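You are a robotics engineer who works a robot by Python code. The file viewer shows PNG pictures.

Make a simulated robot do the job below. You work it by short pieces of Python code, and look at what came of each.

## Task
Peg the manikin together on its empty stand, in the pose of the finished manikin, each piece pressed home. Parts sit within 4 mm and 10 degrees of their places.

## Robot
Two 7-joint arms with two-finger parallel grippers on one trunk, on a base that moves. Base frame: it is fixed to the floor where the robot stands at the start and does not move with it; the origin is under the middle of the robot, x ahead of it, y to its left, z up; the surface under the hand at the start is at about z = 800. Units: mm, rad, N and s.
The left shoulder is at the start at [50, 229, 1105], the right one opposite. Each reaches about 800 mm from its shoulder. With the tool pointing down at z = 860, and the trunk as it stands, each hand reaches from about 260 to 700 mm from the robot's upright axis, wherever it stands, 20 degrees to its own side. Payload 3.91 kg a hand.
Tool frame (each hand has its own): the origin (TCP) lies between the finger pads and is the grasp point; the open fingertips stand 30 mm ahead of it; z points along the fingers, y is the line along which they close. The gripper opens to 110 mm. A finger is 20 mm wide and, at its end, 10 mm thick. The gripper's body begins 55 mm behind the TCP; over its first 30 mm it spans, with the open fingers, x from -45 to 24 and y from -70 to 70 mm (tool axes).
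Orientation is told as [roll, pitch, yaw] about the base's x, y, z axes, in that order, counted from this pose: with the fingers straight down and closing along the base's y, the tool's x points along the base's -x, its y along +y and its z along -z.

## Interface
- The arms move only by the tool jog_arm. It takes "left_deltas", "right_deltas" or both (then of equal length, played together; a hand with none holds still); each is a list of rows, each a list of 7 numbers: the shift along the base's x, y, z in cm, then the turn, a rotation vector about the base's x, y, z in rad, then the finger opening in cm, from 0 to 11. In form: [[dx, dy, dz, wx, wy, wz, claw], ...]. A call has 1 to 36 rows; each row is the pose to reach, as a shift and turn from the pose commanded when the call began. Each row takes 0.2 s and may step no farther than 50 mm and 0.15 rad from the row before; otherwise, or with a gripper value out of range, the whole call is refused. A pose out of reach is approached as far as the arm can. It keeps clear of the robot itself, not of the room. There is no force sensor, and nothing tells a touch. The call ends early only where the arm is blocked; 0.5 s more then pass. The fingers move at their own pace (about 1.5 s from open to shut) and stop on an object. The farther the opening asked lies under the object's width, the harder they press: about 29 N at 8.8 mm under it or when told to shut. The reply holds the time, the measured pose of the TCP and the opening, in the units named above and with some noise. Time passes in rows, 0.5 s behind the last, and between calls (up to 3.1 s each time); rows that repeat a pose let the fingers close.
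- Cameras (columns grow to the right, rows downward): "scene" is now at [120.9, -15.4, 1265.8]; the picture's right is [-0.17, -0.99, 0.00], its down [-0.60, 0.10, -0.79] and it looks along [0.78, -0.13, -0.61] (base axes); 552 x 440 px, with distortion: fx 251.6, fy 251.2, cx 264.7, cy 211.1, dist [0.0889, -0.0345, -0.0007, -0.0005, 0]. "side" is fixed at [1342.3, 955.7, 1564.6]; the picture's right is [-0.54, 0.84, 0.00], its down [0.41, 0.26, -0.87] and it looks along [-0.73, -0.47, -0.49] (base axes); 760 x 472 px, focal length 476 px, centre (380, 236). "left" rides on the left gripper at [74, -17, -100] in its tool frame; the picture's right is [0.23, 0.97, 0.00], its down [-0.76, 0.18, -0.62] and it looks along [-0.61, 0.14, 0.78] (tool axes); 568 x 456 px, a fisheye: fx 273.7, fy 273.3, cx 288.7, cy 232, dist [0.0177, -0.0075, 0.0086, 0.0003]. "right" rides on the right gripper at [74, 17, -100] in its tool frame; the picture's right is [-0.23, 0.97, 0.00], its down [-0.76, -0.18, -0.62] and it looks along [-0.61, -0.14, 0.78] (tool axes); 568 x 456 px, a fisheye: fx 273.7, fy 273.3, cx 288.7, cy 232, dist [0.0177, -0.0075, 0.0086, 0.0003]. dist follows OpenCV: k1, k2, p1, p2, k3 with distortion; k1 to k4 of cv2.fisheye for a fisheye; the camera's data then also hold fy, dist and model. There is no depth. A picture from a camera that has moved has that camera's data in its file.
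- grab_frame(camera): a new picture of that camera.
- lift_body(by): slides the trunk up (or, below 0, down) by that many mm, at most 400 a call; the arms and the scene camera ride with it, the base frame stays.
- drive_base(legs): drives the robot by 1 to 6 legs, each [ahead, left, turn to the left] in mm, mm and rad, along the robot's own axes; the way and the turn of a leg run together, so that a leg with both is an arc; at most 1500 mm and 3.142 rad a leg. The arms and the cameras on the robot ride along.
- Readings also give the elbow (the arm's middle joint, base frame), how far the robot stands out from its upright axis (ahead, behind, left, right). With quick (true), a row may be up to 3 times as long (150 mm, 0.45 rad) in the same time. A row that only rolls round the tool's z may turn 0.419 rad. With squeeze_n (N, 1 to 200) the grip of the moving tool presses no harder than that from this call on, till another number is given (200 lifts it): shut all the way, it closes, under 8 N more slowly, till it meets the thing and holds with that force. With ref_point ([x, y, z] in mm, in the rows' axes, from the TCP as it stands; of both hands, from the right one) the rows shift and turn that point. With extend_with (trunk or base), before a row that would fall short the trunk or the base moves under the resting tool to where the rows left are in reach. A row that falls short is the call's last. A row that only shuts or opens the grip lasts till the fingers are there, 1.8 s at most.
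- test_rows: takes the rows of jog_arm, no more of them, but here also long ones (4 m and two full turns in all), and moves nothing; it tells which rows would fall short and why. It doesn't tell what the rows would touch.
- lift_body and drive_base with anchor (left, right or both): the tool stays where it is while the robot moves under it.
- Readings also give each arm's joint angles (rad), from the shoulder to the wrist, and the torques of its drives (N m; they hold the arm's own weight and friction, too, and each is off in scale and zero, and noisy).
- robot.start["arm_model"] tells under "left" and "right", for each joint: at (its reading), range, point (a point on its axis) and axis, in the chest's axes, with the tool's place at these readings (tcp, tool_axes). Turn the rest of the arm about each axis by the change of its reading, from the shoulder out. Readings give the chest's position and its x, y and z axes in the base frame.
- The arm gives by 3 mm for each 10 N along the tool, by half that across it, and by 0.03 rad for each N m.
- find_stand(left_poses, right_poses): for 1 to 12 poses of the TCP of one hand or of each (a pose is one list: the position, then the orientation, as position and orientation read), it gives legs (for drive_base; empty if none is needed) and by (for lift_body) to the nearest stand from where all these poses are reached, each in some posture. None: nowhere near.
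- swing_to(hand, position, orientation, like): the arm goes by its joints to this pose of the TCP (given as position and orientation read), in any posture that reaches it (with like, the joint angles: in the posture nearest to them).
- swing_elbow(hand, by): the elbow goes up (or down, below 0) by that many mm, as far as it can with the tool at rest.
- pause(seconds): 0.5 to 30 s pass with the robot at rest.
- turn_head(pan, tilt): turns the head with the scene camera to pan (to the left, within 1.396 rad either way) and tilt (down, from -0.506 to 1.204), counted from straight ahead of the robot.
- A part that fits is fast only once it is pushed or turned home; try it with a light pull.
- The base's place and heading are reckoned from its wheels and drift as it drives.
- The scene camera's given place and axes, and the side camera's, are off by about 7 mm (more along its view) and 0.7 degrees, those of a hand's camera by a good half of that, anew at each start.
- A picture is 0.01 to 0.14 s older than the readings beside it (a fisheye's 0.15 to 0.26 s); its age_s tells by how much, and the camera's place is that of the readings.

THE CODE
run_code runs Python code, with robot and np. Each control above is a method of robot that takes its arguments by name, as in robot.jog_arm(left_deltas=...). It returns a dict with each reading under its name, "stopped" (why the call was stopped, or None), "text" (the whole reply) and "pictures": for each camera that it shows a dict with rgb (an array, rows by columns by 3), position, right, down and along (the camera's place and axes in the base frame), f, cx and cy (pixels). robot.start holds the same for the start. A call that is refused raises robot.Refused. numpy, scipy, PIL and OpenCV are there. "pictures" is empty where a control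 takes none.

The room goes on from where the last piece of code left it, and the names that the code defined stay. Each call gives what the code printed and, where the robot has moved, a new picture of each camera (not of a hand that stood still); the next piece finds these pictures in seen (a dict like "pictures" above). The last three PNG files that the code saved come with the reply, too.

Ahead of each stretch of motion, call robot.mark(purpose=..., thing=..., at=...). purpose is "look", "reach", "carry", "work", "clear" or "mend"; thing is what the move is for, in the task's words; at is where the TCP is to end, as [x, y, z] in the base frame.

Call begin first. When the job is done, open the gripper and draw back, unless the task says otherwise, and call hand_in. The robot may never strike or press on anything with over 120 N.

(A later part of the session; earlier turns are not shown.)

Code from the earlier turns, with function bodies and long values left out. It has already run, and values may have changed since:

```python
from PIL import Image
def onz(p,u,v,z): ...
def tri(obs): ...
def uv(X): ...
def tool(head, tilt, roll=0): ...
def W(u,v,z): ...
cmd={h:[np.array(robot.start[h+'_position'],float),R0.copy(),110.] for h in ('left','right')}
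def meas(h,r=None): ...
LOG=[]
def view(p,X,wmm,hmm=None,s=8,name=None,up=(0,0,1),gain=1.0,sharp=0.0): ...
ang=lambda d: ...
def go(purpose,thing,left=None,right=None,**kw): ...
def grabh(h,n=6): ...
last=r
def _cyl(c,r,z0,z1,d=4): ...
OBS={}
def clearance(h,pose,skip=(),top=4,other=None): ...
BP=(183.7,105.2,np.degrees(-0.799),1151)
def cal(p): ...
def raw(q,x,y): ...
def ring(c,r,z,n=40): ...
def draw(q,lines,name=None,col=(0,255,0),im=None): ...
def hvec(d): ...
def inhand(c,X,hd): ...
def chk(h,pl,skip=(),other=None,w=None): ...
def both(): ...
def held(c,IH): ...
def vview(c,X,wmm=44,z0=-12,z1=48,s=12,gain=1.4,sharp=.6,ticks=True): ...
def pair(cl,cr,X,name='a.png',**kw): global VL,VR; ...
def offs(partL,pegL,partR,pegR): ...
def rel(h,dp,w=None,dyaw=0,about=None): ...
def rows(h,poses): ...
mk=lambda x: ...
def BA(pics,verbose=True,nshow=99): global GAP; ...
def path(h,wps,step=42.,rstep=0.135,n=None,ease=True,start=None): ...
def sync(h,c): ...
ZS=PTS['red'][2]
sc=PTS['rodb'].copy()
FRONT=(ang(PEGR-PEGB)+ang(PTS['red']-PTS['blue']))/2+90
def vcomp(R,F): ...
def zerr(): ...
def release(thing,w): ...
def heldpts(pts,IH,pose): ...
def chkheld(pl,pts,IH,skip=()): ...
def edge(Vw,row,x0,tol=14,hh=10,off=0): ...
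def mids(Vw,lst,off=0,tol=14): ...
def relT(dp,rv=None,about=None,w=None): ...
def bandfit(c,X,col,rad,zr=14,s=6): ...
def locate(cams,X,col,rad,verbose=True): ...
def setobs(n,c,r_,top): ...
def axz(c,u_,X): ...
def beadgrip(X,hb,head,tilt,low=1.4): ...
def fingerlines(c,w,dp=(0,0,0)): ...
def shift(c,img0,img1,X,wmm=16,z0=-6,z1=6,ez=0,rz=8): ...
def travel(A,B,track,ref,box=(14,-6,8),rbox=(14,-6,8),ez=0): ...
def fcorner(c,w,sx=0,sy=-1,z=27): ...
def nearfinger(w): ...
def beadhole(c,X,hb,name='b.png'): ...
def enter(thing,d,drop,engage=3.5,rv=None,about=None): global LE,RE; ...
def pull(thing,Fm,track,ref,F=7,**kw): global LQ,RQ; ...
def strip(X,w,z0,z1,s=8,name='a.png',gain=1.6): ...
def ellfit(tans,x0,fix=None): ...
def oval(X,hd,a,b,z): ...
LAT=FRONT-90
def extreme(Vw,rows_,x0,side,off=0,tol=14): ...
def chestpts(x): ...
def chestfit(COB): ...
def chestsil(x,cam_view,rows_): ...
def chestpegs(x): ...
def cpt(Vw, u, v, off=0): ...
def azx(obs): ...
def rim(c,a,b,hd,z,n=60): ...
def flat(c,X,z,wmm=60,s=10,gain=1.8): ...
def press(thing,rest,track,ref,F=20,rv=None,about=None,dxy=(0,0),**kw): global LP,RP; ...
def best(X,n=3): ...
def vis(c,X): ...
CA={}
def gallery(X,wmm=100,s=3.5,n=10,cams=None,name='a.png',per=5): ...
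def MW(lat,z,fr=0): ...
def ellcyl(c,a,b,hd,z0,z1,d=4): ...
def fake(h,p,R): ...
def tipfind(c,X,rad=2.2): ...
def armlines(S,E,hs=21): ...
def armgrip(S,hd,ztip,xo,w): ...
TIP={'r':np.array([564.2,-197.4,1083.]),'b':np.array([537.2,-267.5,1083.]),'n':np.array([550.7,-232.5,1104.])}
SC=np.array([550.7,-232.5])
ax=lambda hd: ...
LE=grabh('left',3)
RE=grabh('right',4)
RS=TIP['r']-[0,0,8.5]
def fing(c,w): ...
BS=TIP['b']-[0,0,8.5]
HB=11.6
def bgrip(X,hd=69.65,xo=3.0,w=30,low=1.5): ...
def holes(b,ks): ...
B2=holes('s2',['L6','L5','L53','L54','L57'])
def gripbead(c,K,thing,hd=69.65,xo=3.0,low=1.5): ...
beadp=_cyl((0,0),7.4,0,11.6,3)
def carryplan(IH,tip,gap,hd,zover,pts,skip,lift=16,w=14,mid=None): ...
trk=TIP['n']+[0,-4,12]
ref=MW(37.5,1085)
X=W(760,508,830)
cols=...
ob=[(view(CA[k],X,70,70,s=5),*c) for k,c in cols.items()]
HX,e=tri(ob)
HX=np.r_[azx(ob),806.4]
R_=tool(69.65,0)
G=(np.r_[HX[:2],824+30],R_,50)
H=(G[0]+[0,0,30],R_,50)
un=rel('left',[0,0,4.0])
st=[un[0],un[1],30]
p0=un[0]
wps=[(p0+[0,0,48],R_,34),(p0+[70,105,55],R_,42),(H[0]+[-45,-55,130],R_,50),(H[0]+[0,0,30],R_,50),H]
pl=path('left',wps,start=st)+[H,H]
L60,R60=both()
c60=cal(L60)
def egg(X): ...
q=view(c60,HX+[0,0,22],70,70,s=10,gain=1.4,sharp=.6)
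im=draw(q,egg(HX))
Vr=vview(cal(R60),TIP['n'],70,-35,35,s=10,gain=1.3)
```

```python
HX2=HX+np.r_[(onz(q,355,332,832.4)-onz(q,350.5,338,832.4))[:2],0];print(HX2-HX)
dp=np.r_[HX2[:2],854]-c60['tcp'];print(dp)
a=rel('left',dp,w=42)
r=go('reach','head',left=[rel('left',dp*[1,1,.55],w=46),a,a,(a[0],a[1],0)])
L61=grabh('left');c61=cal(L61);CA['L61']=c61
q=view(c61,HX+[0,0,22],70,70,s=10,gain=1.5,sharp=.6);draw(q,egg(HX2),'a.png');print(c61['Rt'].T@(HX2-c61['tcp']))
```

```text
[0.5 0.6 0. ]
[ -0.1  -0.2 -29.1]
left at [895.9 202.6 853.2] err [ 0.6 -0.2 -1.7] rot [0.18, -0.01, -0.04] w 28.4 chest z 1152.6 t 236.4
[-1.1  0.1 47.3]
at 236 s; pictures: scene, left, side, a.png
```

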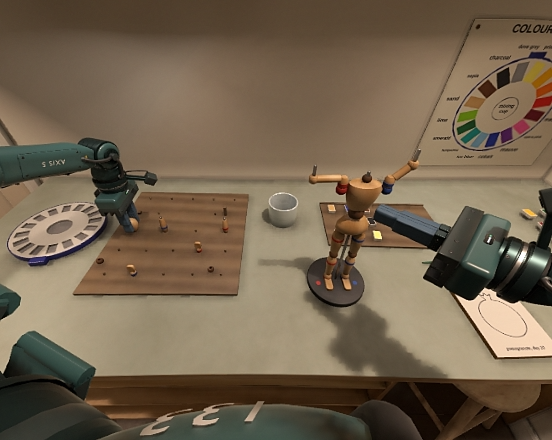

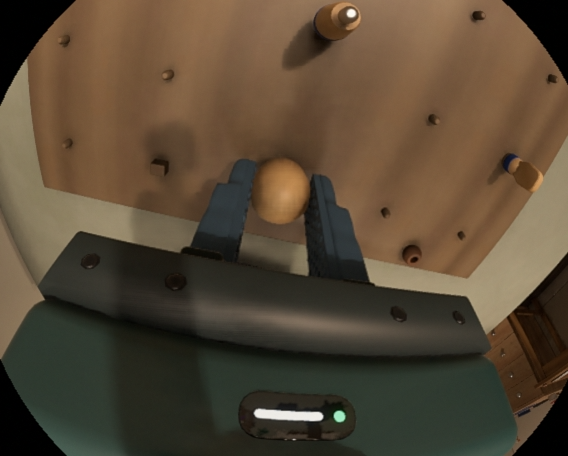

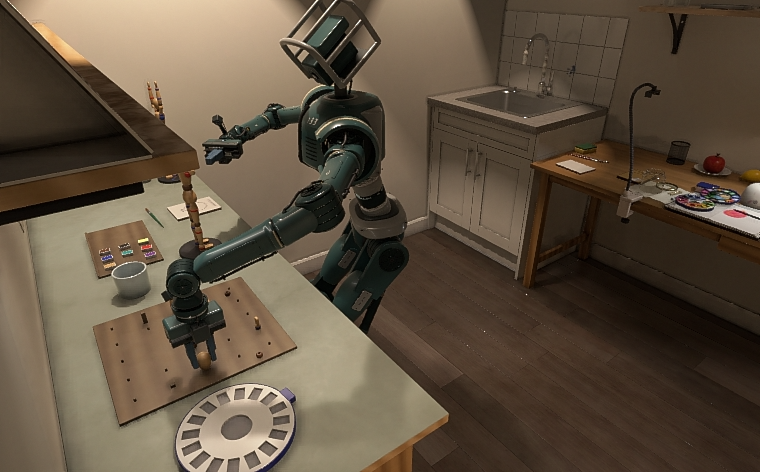

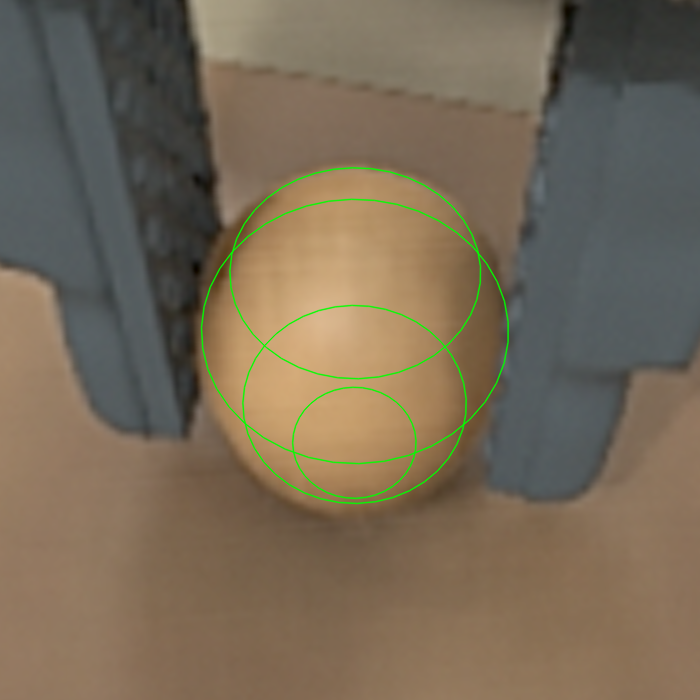

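```python
IH=inhand(c61,HX2+np.r_[-hvec(69.65)[:2]*.8,0],69.65);print(IH[0])
headp=np.vstack([_cyl((0,0),10,0,10),_cyl((0,0),15,10,42)])
pl=carryplan(IH,TIP['n'],11,69.65,1195,headp,('head',),lift=20,w=28,mid=[W(740,470,990),W(650,190,1185)])
r=go('carry','head',left=pl);OBS.pop('head')
L62,R62=both();cl=cal(L62);cr=cal(R62)
pair(cl,cr,TIP['n'],wmm=60,z0=-28,z1=48,s=11,gain=1.6);print(held(cl,IH))
```

```text
[-0.3  0.1 47.3]
22 [(30.6, 18, 'fingers', 'neckpeg'), (30.6, 19, 'fingers', 'neckpeg'), (30.6, 20, 'fingers', 'neckpeg'), (33.9, 17, 'fingers', 'neckpeg')] [(26.1, 13, 'ruaS'), (30.5, 16, 'neckpeg'), (33.0, 14, 'ruaS'), (37.0, 16, 'neckball')]
left at [ 552.8 -234.  1162.1] err [ 2.2 -1.  -0.2] rot [-0.03, 0.03, 0.01] w 28.4 chest z 1149.3 t 240.9
views: centre columns 330.0 990.0 row 528 sight 80.7 12.8
(array([ 552.2, -232.9, 1114.3]), 69.7)
at 241 s; pictures: scene, left, side, a.png
```

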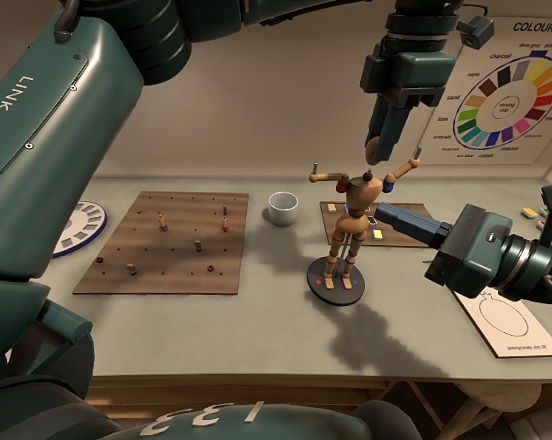

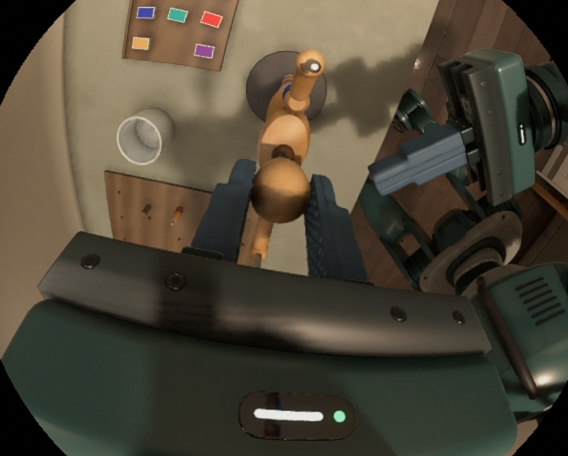

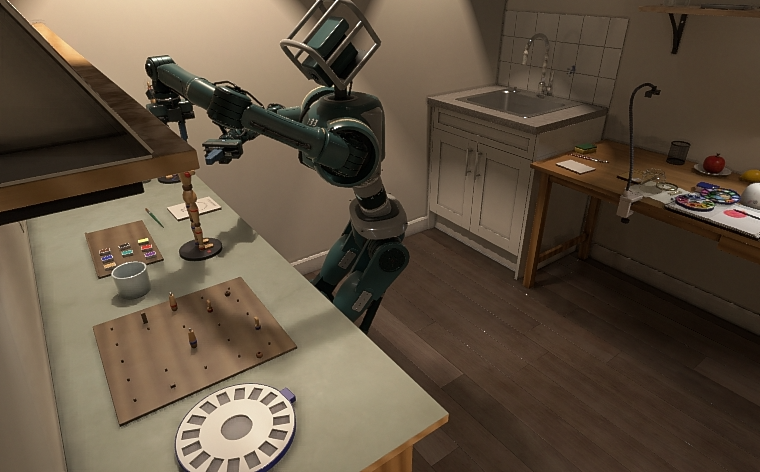

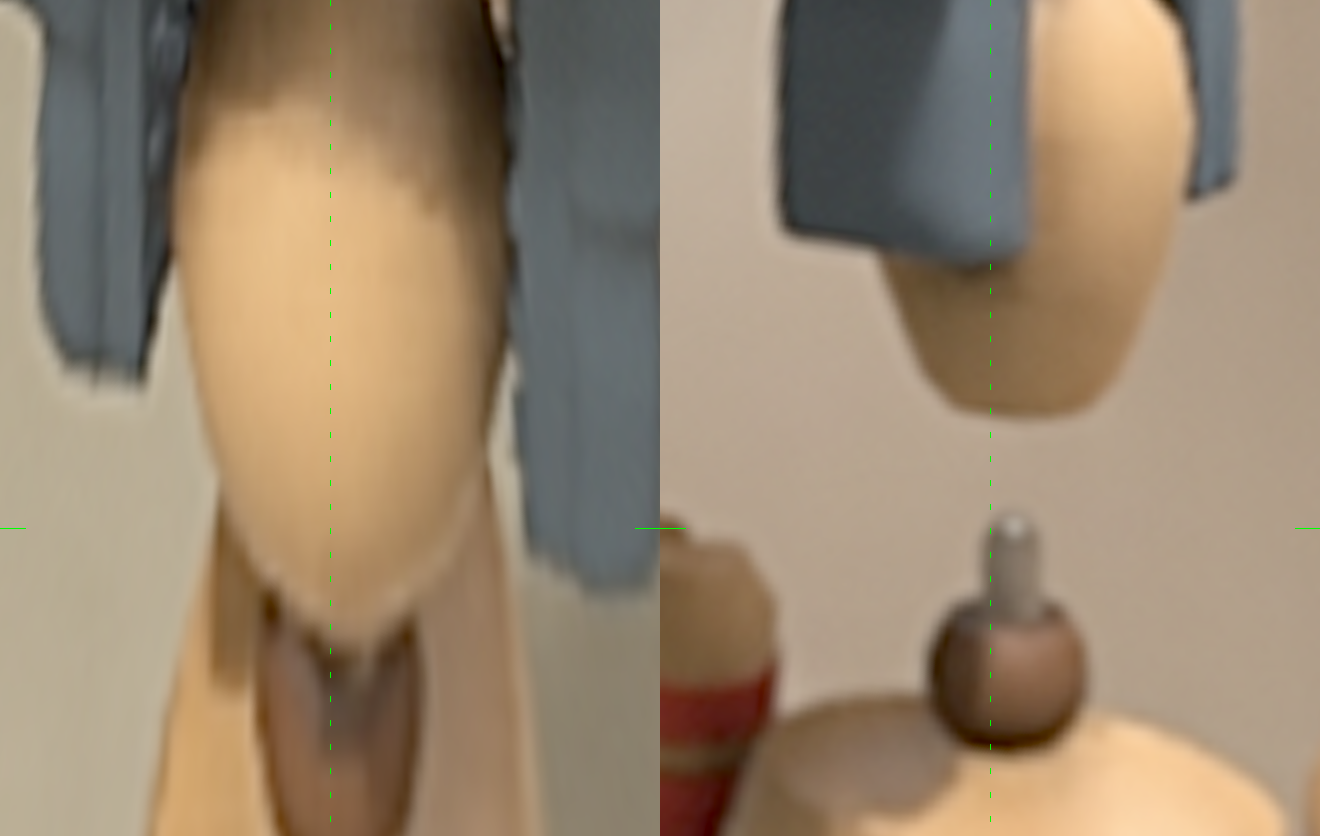

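```python
mR=mids(VR,[(290,895,1158),(330,908,1140),(370,925,1120),(390,938,1108),(560,982,1040),(675,928,1088)],off=660,tol=10)
mL=mids(VL,[(250,176,510),(340,188,502),(420,205,488),(500,225,465),(560,250,440),(680,255,422),(730,260,420),(790,270,412)],tol=10)
q=view(cl,TIP['n'],44,44,s=16,gain=2.0,sharp=.6);hb=held(cl,IH)[0]
draw(q,[ring(hb,7,hb[2]),ring(hb,12,hb[2]+10)],'a.png')
```

```text
row 290: 889.9 1152.1 mid 1021.0 width 23.8
row 330: 903.5 1136.8 mid 1020.1 width 21.2
row 370: 921.0 1119.4 mid 1020.2 width 18.0
row 390: 935.8 1104.7 mid 1020.3 width 15.4
row 560: 981.4 1040.1 mid 1010.7 width 5.3
row 675: 927.9 1087.0 mid 1007.4 width 14.5
row 250: 172.3 517.1 mid 344.7 width 31.4
row 340: 187.5 506.7 mid 347.1 width 29.0
row 420: 200.4 493.1 mid 346.7 width 26.6
row 500: 216.4 474.2 mid 345.3 width 23.4
row 560: 249.0 448.3 mid 348.6 width 18.1
row 680: 254.4 424.5 mid 339.5 width 15.5
row 730: 254.6 420.6 mid 337.6 width 15.1
row 790: 265.2 412.9 mid 339.0 width 13.4
at 241 s; pictures: a.png
```

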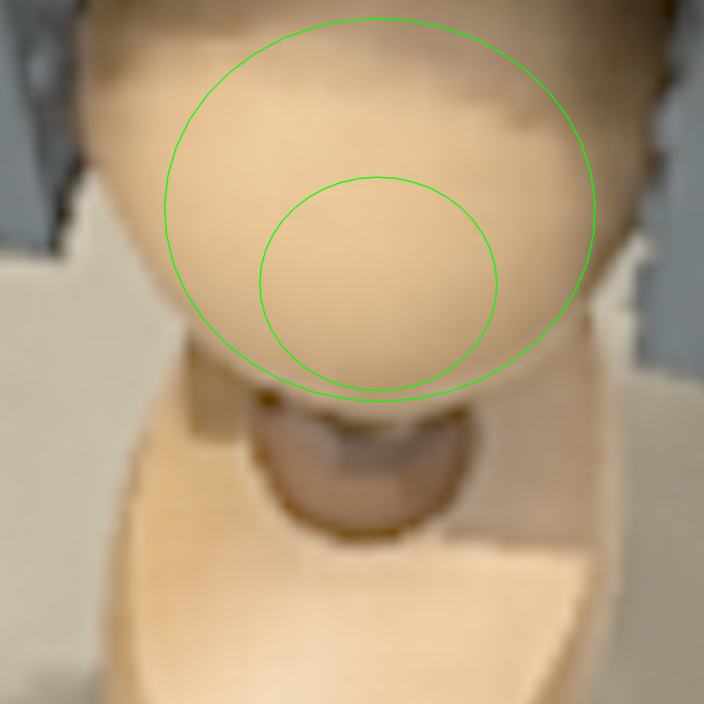

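```python
d=offs(346.5,341.5,1020.2,1010.7);print(d)
e=enter('head',d,10.2,engage=3.5)
trk=TIP['n']+[0,0,18];ref=MW(37.5,1085)
print(shift(cr,R62['rgb'],RE['rgb'],trk+[0,0,8],36,-8,14,ez=-13),shift(cr,R62['rgb'],RE['rgb'],ref,14,-14,12,rz=4))
pair(cal(LE),cal(RE),TIP['n'],wmm=60,z0=-28,z1=40,s=11,gain=1.6)
```

```text
[ 0.3 -0.8  0. ]
left at [ 551.5 -233.5 1150.2] err [ 1.2 -1.3  1.6] rot [-0.07, -0.07, 0.01] w 28.4 chest z 1149.4 t 242.2
 entry lag [-1.  -0.3  1.8] [13.41, 1.55, 4.8, -2.79, -0.03, 0.13, 0.05]
(-1.07, -13.69, 0.99) (0.08, -0.19, 0.98)
views: centre columns 330.0 990.0 row 440 sight 79.8 12.8
at 242 s; pictures: scene, left, side, a.png
```

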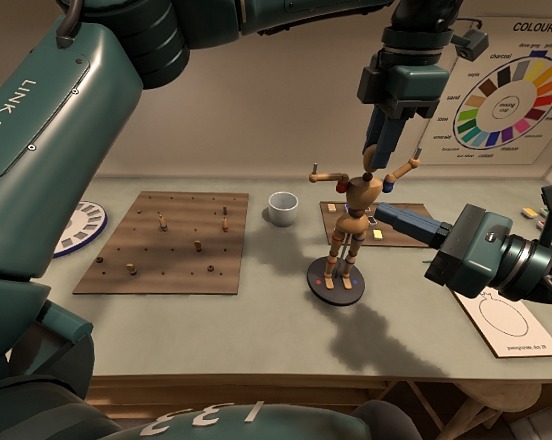

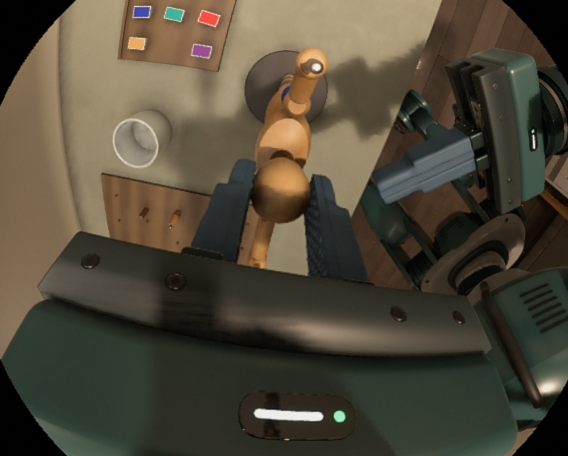

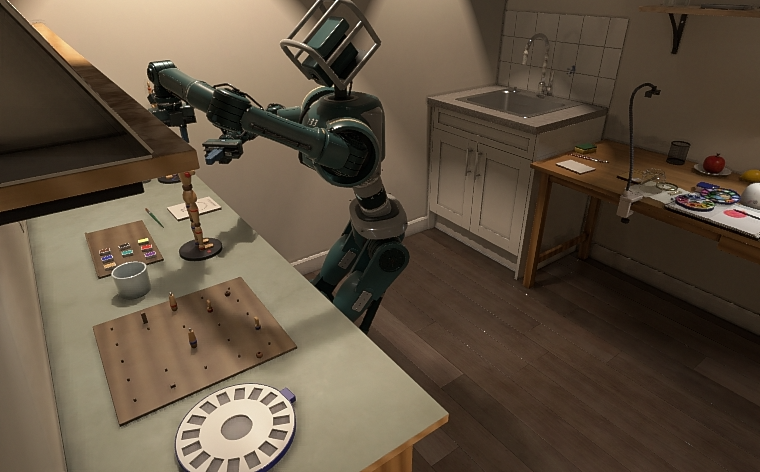

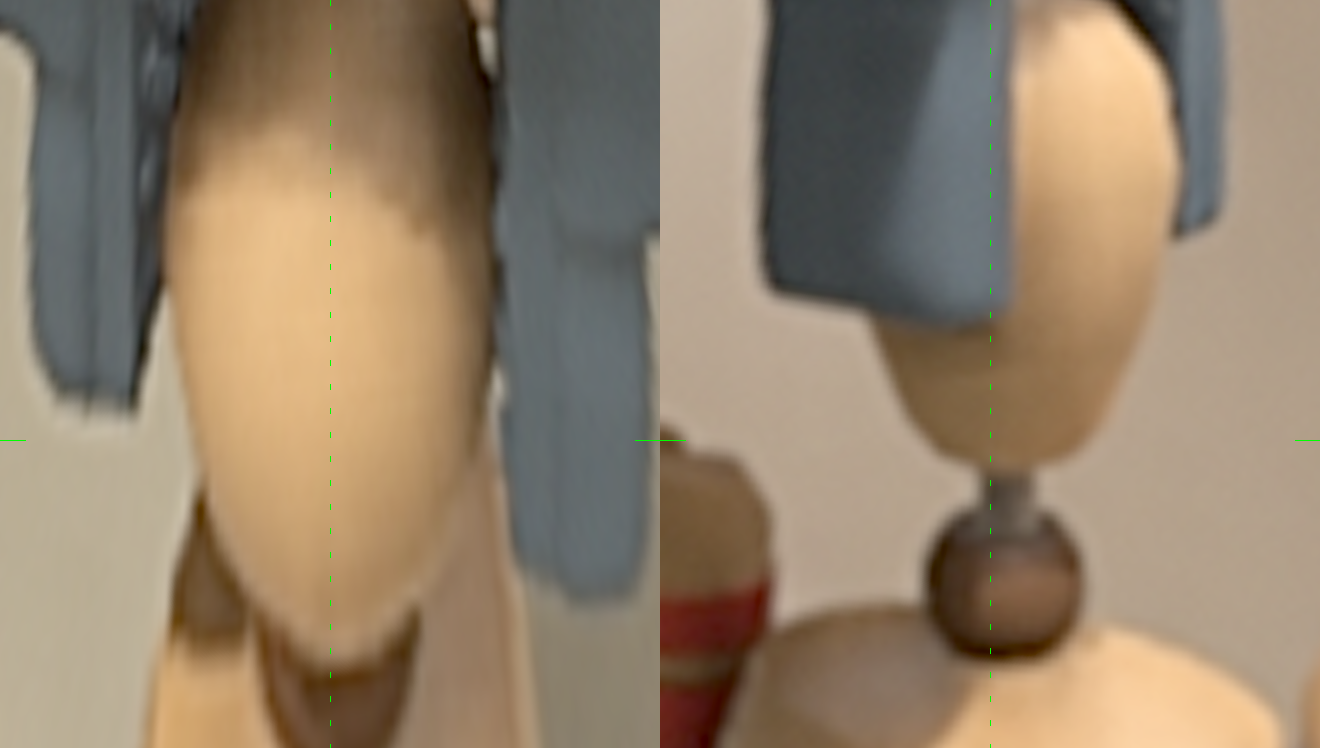

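```python
trk=TIP['n']+[0,0,12]
Fm,dz=press('head',5.6,trk,ref,F=19,box=(36,-8,14),rbox=(14,-14,12))
pair(cal(LP),cal(RP),TIP['n'],wmm=60,z0=-28,z1=40,s=11,gain=1.6)
```

```text
left at [ 549.1 -232.6 1141.5] err [-1.2 -0.4  4.2] rot [-0.42, -0.19, 0.12] w 28.4 chest z 1149.4 t 243.1
  part (0.44, -7.79, 1.0) reference (0.43, -0.02, 0.99) -> moved up -7.77
 pressed: part -7.8 hand -8.7 of -5.6 force about 12 [9.65, 0.66, 2.79, -0.98, 0.1, -0.04, 0.16]
views: centre columns 330.0 990.0 row 440 sight 78.6 12.6
at 243 s; pictures: scene, left, side, a.png
```

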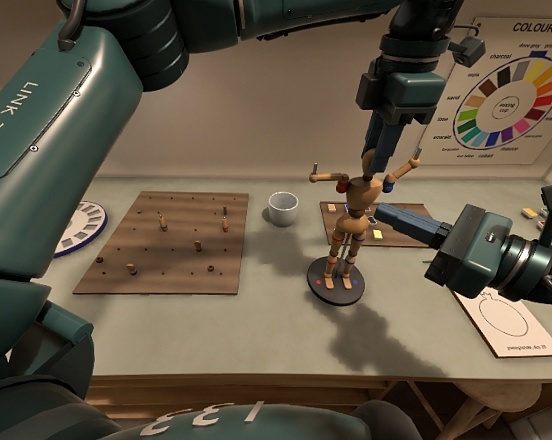

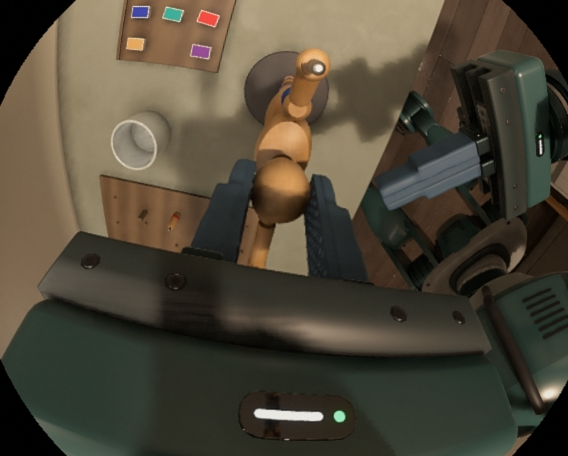

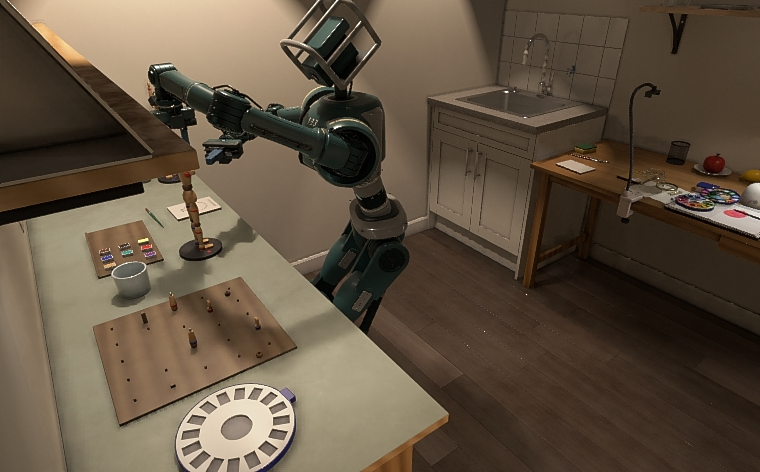

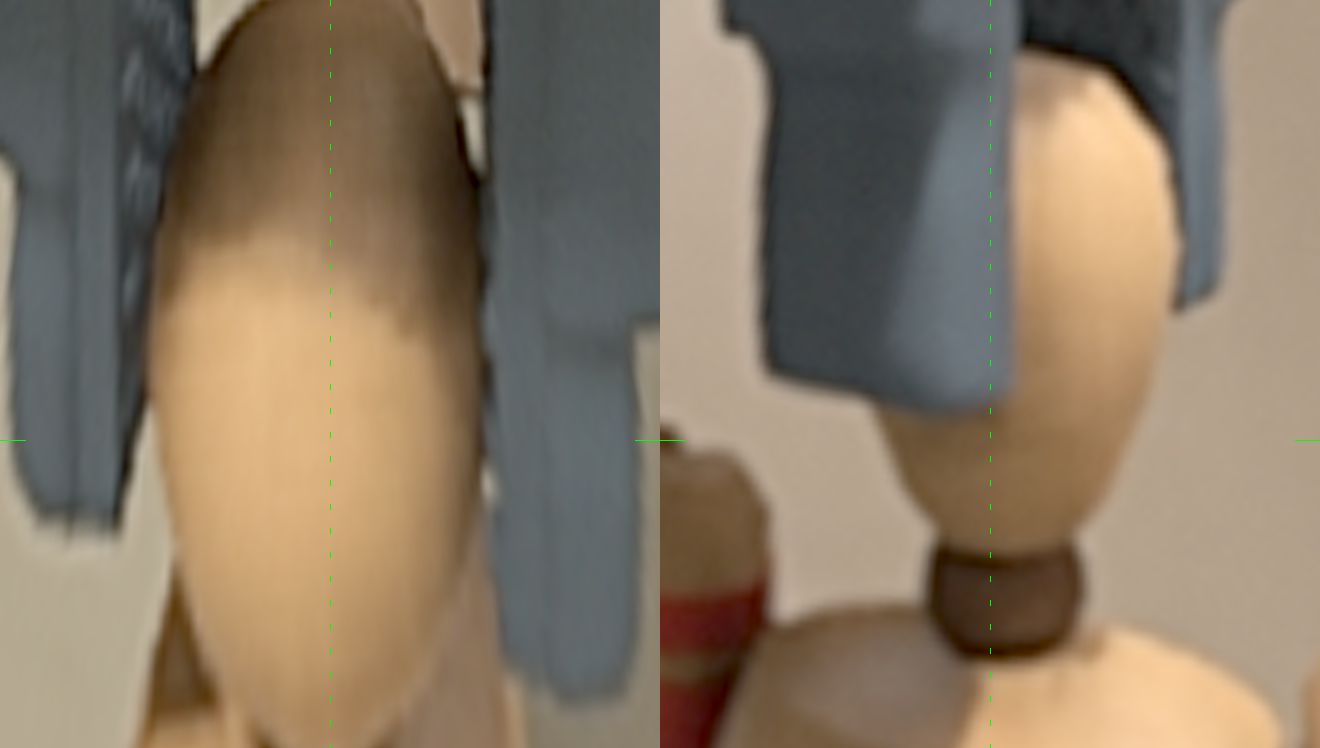

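```python
trk=TIP['n']+[0,0,6]
up=pull('head',16,trk,ref,F=8,box=(36,-8,14),rbox=(14,-14,12))
strip(TIP['n'],56,-28,40,s=7)
```

```text
left at [ 549.4 -233.  1141.6] err [-0.9 -0.8 -2.9] rot [0.0, -0.04, -0.05] w 28.4 chest z 1149.2 t 244.0
 pull: hand rose 0.1 [17.25, 2.31, 6.56, -3.74, -0.08, -0.03, 0.11]
  part (-0.37, 0.23, 1.0) reference (-0.52, 0.23, 0.99) -> moved up 0.0
at 244 s; pictures: scene, side, a.png
```

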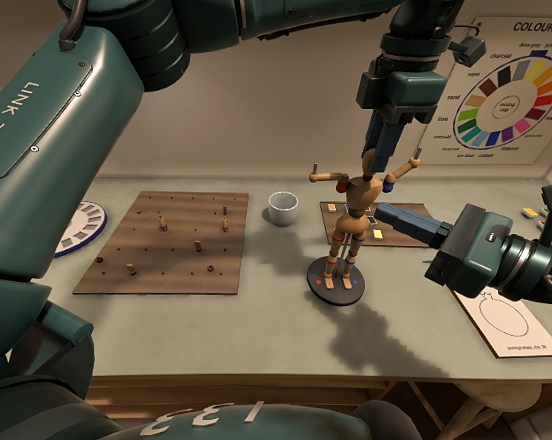

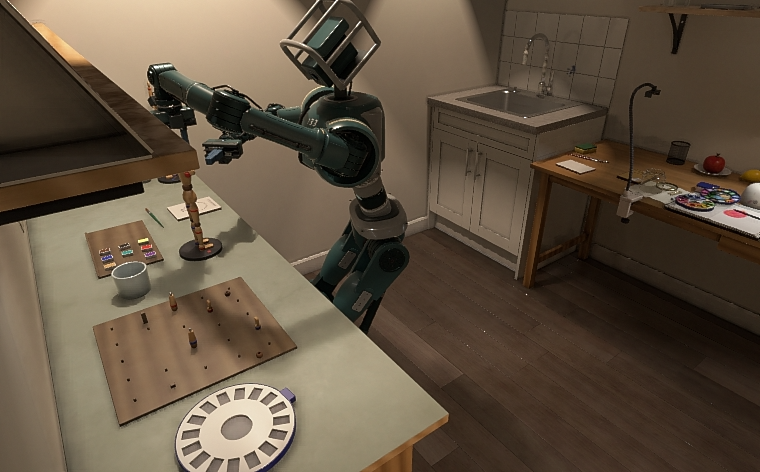

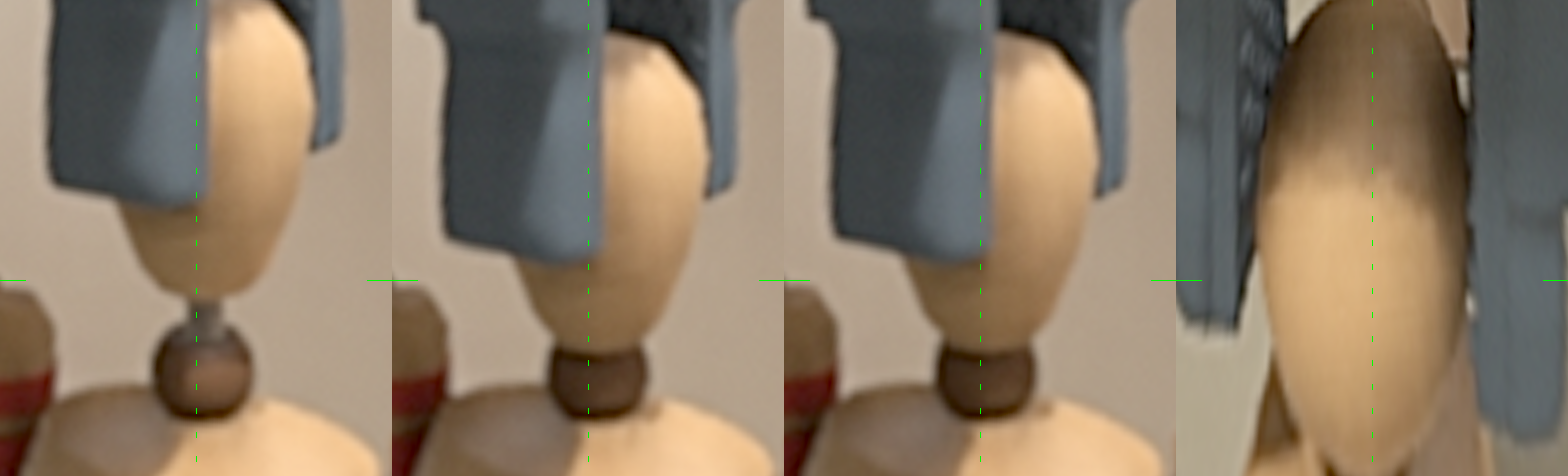

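```python
OBS['headS']=headp+np.r_[SC,1096.5]
release('head',48)
robot.mark(purpose='clear',thing='head',at=[float(x) for x in cmd['left'][0]+[0,0,60]])
zc0=last['chest position'][2] if 'chest position' in last else None
r=robot.lift_body(by=60);print(r['text'][:900]);print(list(last.keys()))
```

```text
left at [ 551.1 -232.1 1144.8] err [0.8 0.1 0.3] rot [0.0, -0.04, -0.16] w 47.9 chest z 1149.3 t 244.8
 hand sprang by 3.2
clock: 246.1
left_position: [552.1, -233.5, 1205.0]
left_orientation: [0.0, -0.004, 1.214]
left_width: 47.9
left_joint angles: [2.063, 0.175, -1.74, 1.187, -1.094, 1.688, -0.131]
left_joint torques: [15.66, 1.76, 5.95, -3.89, 0.04, 0.17, 0.07]
left_elbow: [602.0, 58.9, 1352.2]
right_position: [459.2, -214.8, 1141.9]
right_orientation: [-0.019, 1.53, -2.72]
right_width: 0.1
right_joint angles: [1.173, 0.984, -1.333, 2.187, -1.129, 0.108, -0.674]
right_joint torques: [15.6, 2.3, 4.31, 2.13, 0.08, -0.54, 0.0]
right_elbow: [1.8, -386.6, 1139.2]
trunk travel left (down, up): [-429.0, 74.0]
robot x, y, heading: [183.7, 105.2, -0.799]
stands out: [571.0, 295.0, 330.0, 539.0]
chest position: [185.9, 108.2, 1208.5]
chest axes: [[0.6978, -0.7163, -0.0002], [0.7163, 0.6978, 0.0], [0.0001, -0.0002, 1.0]]
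head pan, tilt: [0.421, 0.7]
['stopped', 'text', 'clock', 'left_position', 'left_orientation', 'left_width', 'left_joint angles', 'left_joint torques', 'left_elbow', 'right_position', 'right_orientation', 'right_width', 'right_joint angles', 'right_joint torques', 'right_elbow', "left joints allow a turn about the tool's z of", 'trunk travel left (down, up)', 'robot x, y, heading', 'stands out', 'chest position', 'chest axes', 'head pan, tilt', 'pictures']
at 246 s; pictures: scene, right, left, side
```

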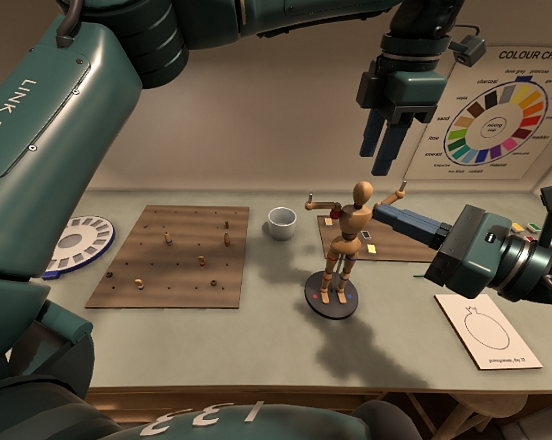

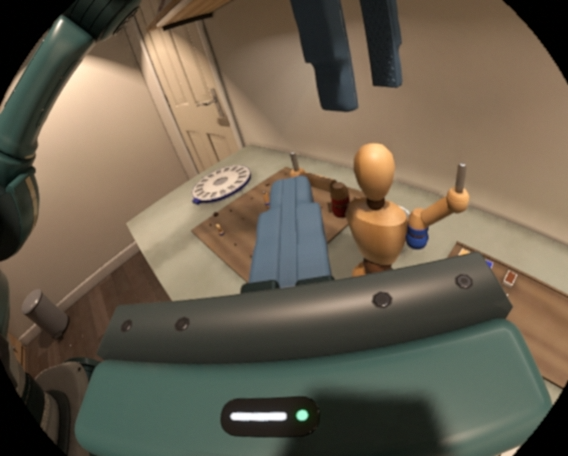

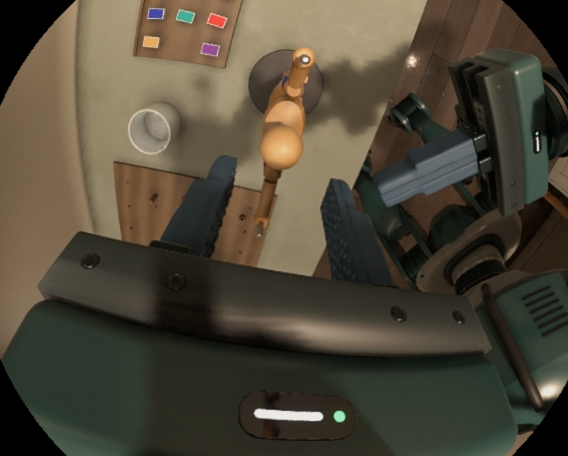

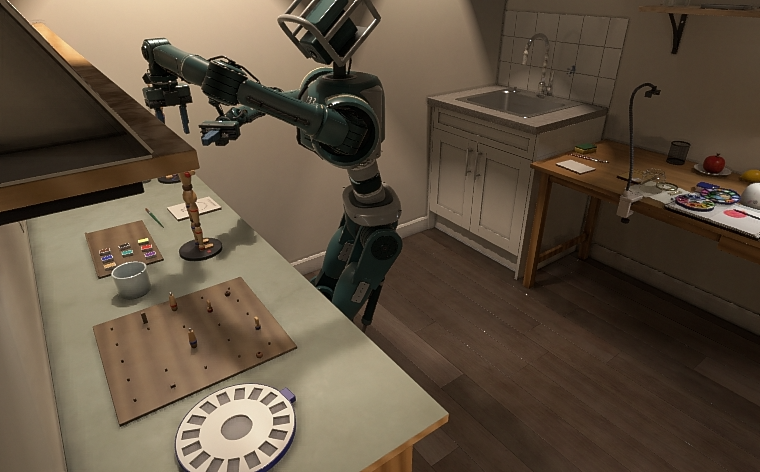

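```python
last=r;LOG.append({k:v for k,v in r.items() if k!='pictures'})
for h in ('left','right'):
    cmd[h][0]=cmd[h][0]+[0,0,59.6];print(meas(h)[0]-cmd[h][0])
BP=(BP[0],BP[1],BP[2],1210)
L63,R63=both();c63=cal(L63);r63=cal(R63)
EB=BS-25.9*hvec(69.7)+[0,0,66.6];ER=RS+50.3*hvec(70)+[0,0,41.6]
ims=[];qq={}
for nm,X in (('b',EB),('r',ER),('h',np.r_[SC,1123.])):
    qq[nm]=(view(c63,X,40,40,s=10,gain=1.6,sharp=.6),view(r63,X,40,40,s=10,gain=1.4,sharp=.6))
    ims.append(np.vstack([draw(q_,[ring(X,2.6 if nm!='h' else 15,X[2]),ring(X,2.6,X[2]-20)]) for q_ in qq[nm]]))
X=np.r_[sc[:2],ZS];q0=view(c63,X,130,130,s=800/130,gain=1.8,sharp=.6)
ims.append(draw(q0,[ring(X,53,ZS)])[:800,:800])
Image.fromarray(np.hstack(ims)).save('a.png')
```

```text
[ 1.8 -1.3  0.9]
[ 0.3 -1.7 -0.3]
at 246 s; pictures: a.png
```

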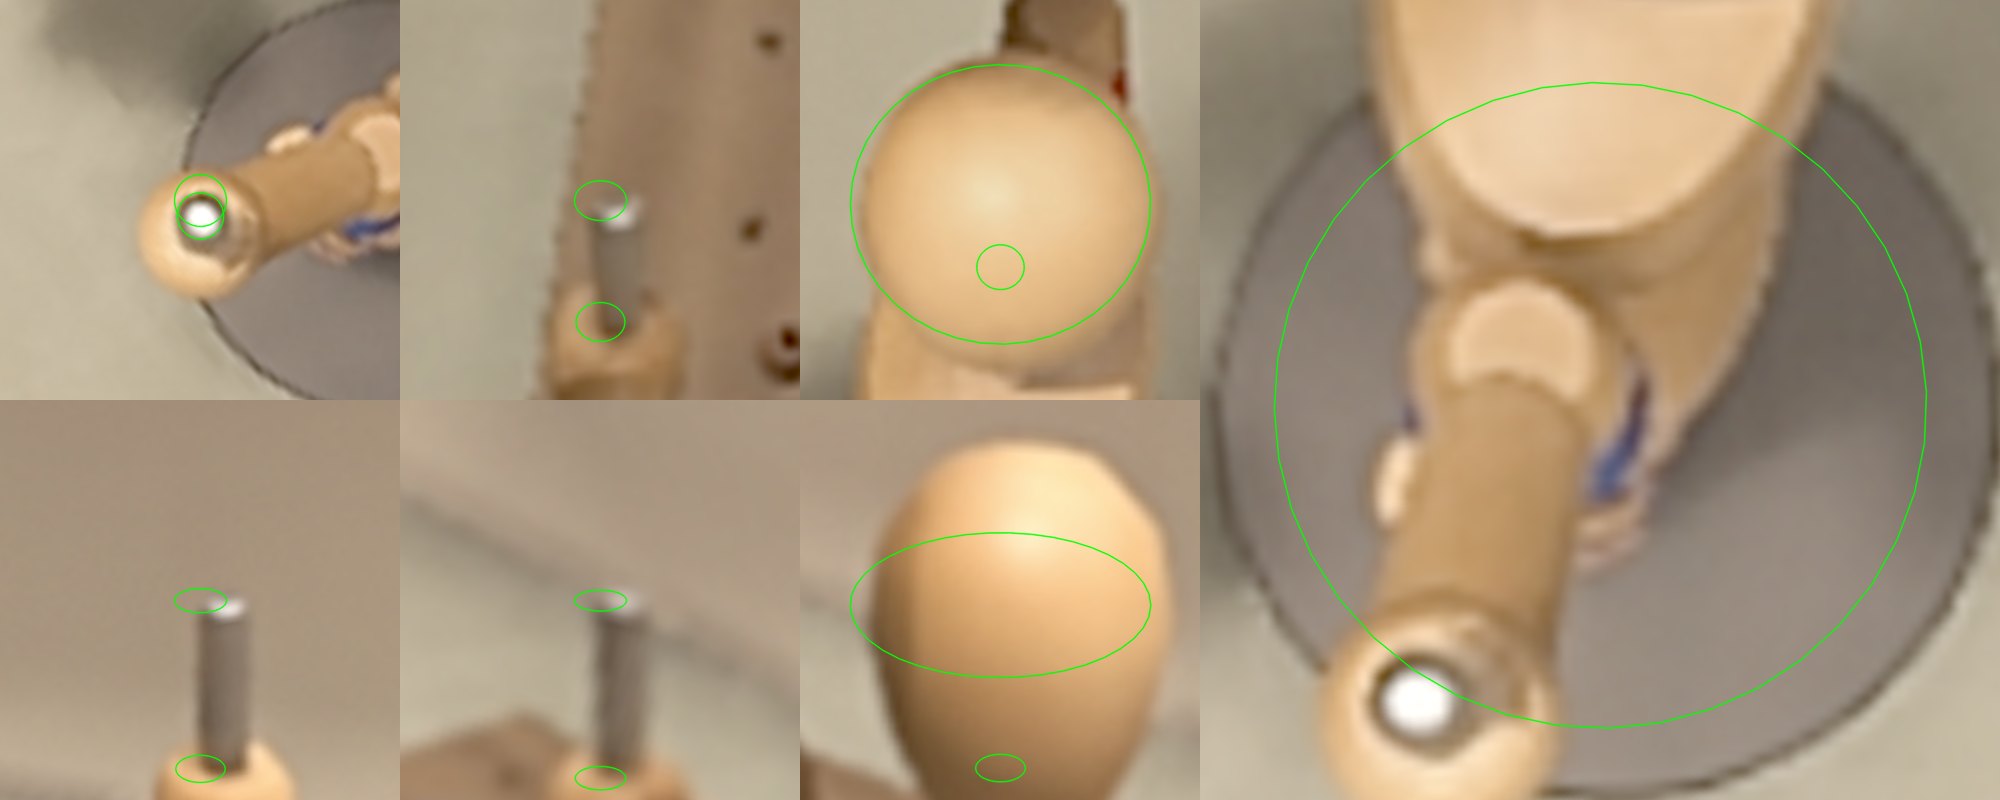

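```python
Xb=onz(qq['b'][0],201,215,EB[2]-.5);Xr=onz(qq['r'][0],219,209,ER[2]-.5);Xh=onz(qq['h'][0],212,207,1123);Xs=onz(q0,407,410,ZS)
print(Xb,Xr,Xh,Xs,'line',ang(Xr-Xb),np.linalg.norm((Xr-Xb)[:2]))
for nm,X in (('blue',Xb),('red',Xr),('head',Xh)): print(nm,'lat',round((X-Xs)@hvec(LAT),1),'front',round((X-Xs)@hvec(FRONT),1))
TIP['be']=np.r_[(Xb-Xh)[:2]+SC,1140.6];TIP['re']=np.r_[(Xr-Xh)[:2]+SC,1115.6]
G=bgrip(np.r_[B2[:2],807]);H=(G[0]+[0,0,20],G[1],30)
p0,R0_,_=cmd['left']
wps=[(p0+[50,115,-6],G[1],36),(H[0]+[-18,-35,150],G[1],30),(H[0]+[0,0,35],G[1],30),H]
pl=path('left',wps)+[H,H]
print(len(pl),chk('left',pl,skip=('s2',),other=cmd['right']),chk('left',pl[:9],other=cmd['right']),clearance('left',G))
r=go('reach','blue elbow ball',left=pl)
L64=grabh('left');c64=cal(L64);CA['L64']=c64
B2=holes('s2',['L6','L5','L53','L54','L57','L64'])
K=beadhole(c64,np.r_[B2[:2],B2[2]-HB],HB,name='b.png')
```

```text
[ 529.3 -292.8 1140.6] [ 583.  -151.4 1115.6] [ 551.7 -233.5 1123. ] [ 551.5 -234.2  811.7] line 69.2 151.27656925182546
blue lat -62.7 front 0.5
red lat 88.6 front -0.7
head lat 0.7 front 0.0
17 [(36.8, 14, 'fingers', 'rhand'), (36.8, 15, 'fingers', 'rhand'), (36.8, 16, 'fingers', 'rhand'), (37.5, 0, 'fingers', 'headS')] [(37.5, 0, 'fingers', 'headS'), (54.1, 7, 'cam', 'ruaS'), (55.3, 2, 'fingers', 'ruaS'), (57.4, 8, 'cam', 'ruaS')] [(2.5, 'fingers', 'board level'), (7.8, 'fingers', 's2'), (34.2, 'fingers', 'rhand'), (50.7, 'body', 'rhand')]
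left at [682.   37.3 858.3] err [-0.5 -0.3 -0.2] rot [-0.11, -0.14, -0.21] w 29.9 chest z 1211.0 t 249.6
s2 [623.5 276.7 818.5] [0.8, 0.3, 0.6, 0.4, 0.4, 0.4]
hole found [-0.4 -0.  11.6]
at 250 s; pictures: scene, left, side, b.png
```

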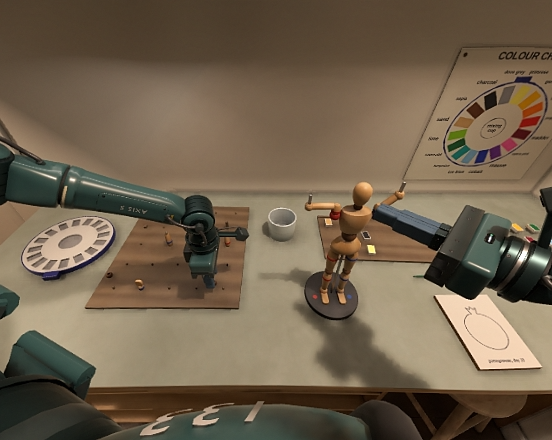

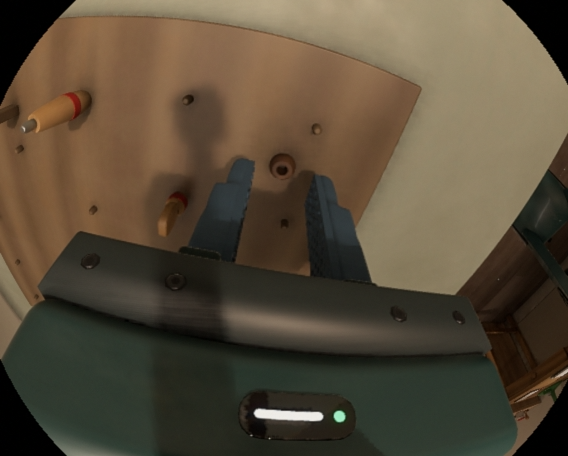

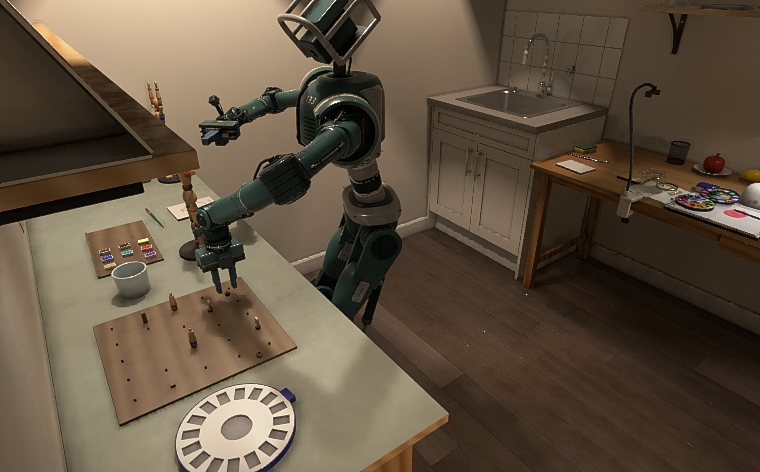

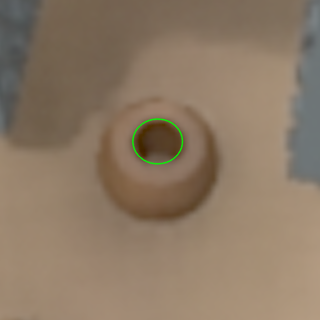

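```python
L65,c65,IH=gripbead(c64,K,'blue elbow ball',xo=3.5)
```

```text
down by [  0.1   0.2 -20.1]
left at [684.   36.6 839.3] err [ 1.3 -1.2  0.9] rot [-0.11, -0.14, -0.21] w 13.5 chest z 1208.3 t 250.9
[ 1.4 -1.3  1.1]
hole found [-0.   0.8 11.6]
in hand [ 2.8  0.3 32. ]
at 251 s; pictures: scene, left, side, a.png
```

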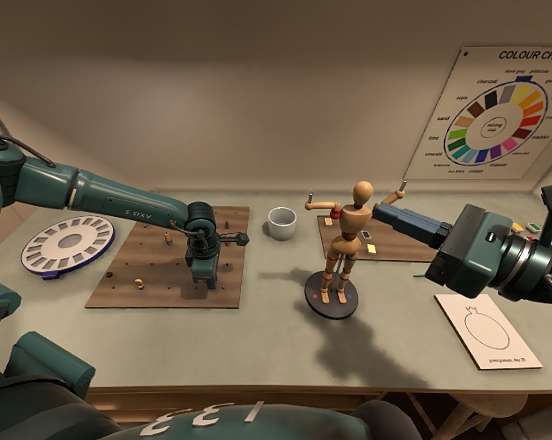

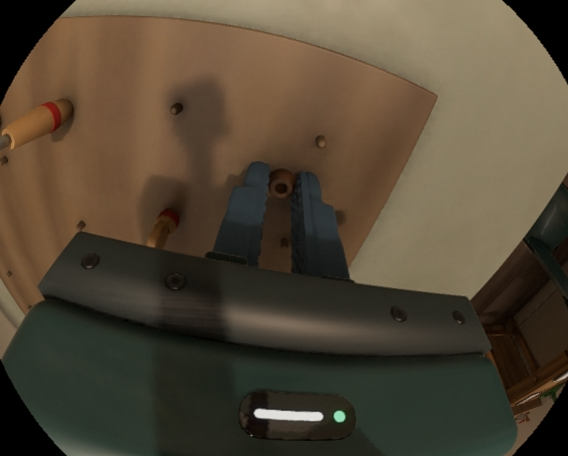

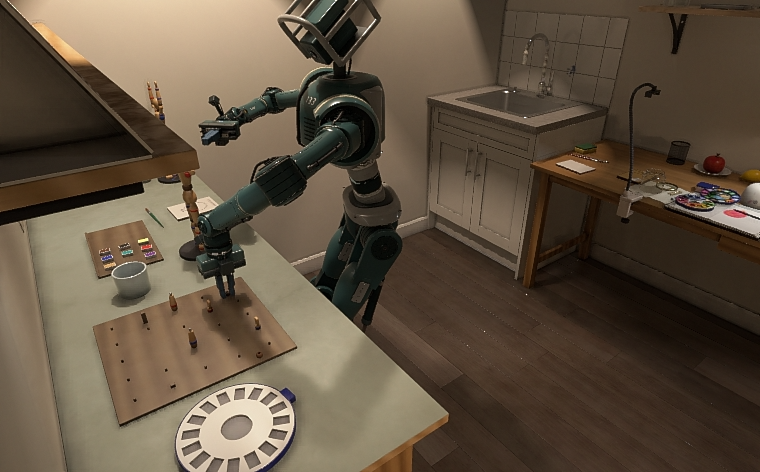

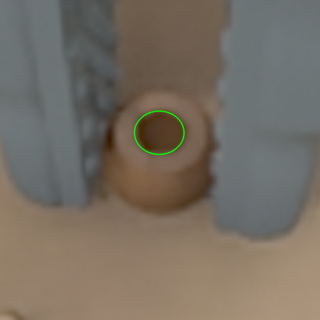

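```python
pl=carryplan(IH,TIP['be'],13,69.65,1212,beadp,('s2',),mid=[W(622,250,1030),W(606,100,1205)])
r=go('carry','blue elbow ball',left=pl);OBS.pop('s2')
L66,R66=both();cl=cal(L66);cr=cal(R66)
pair(cl,cr,TIP['be'],wmm=60,z0=-32,z1=36,s=11,gain=1.6);print(held(cl,IH))
```

```text
20 [(14.7, 16, 'fingers', 'buaS'), (14.7, 17, 'fingers', 'buaS'), (14.7, 18, 'fingers', 'buaS'), (18.0, 15, 'fingers', 'buaS')] [(29.3, 14, 'buaS'), (36.8, 12, 'headS'), (37.0, 13, 'buaS'), (40.8, 13, 'headS')]
left at [ 528.7 -289.5 1185.9] err [-0.7 -0.2  0.3] rot [0.0, 0.02, -0.11] w 13.4 chest z 1209.1 t 255.0
views: centre columns 330.0 990.0 row 396 sight 79.3 -7.5
(array([ 527.8, -291.8, 1153.9]), 69.6)
at 255 s; pictures: scene, left, side, a.png
```

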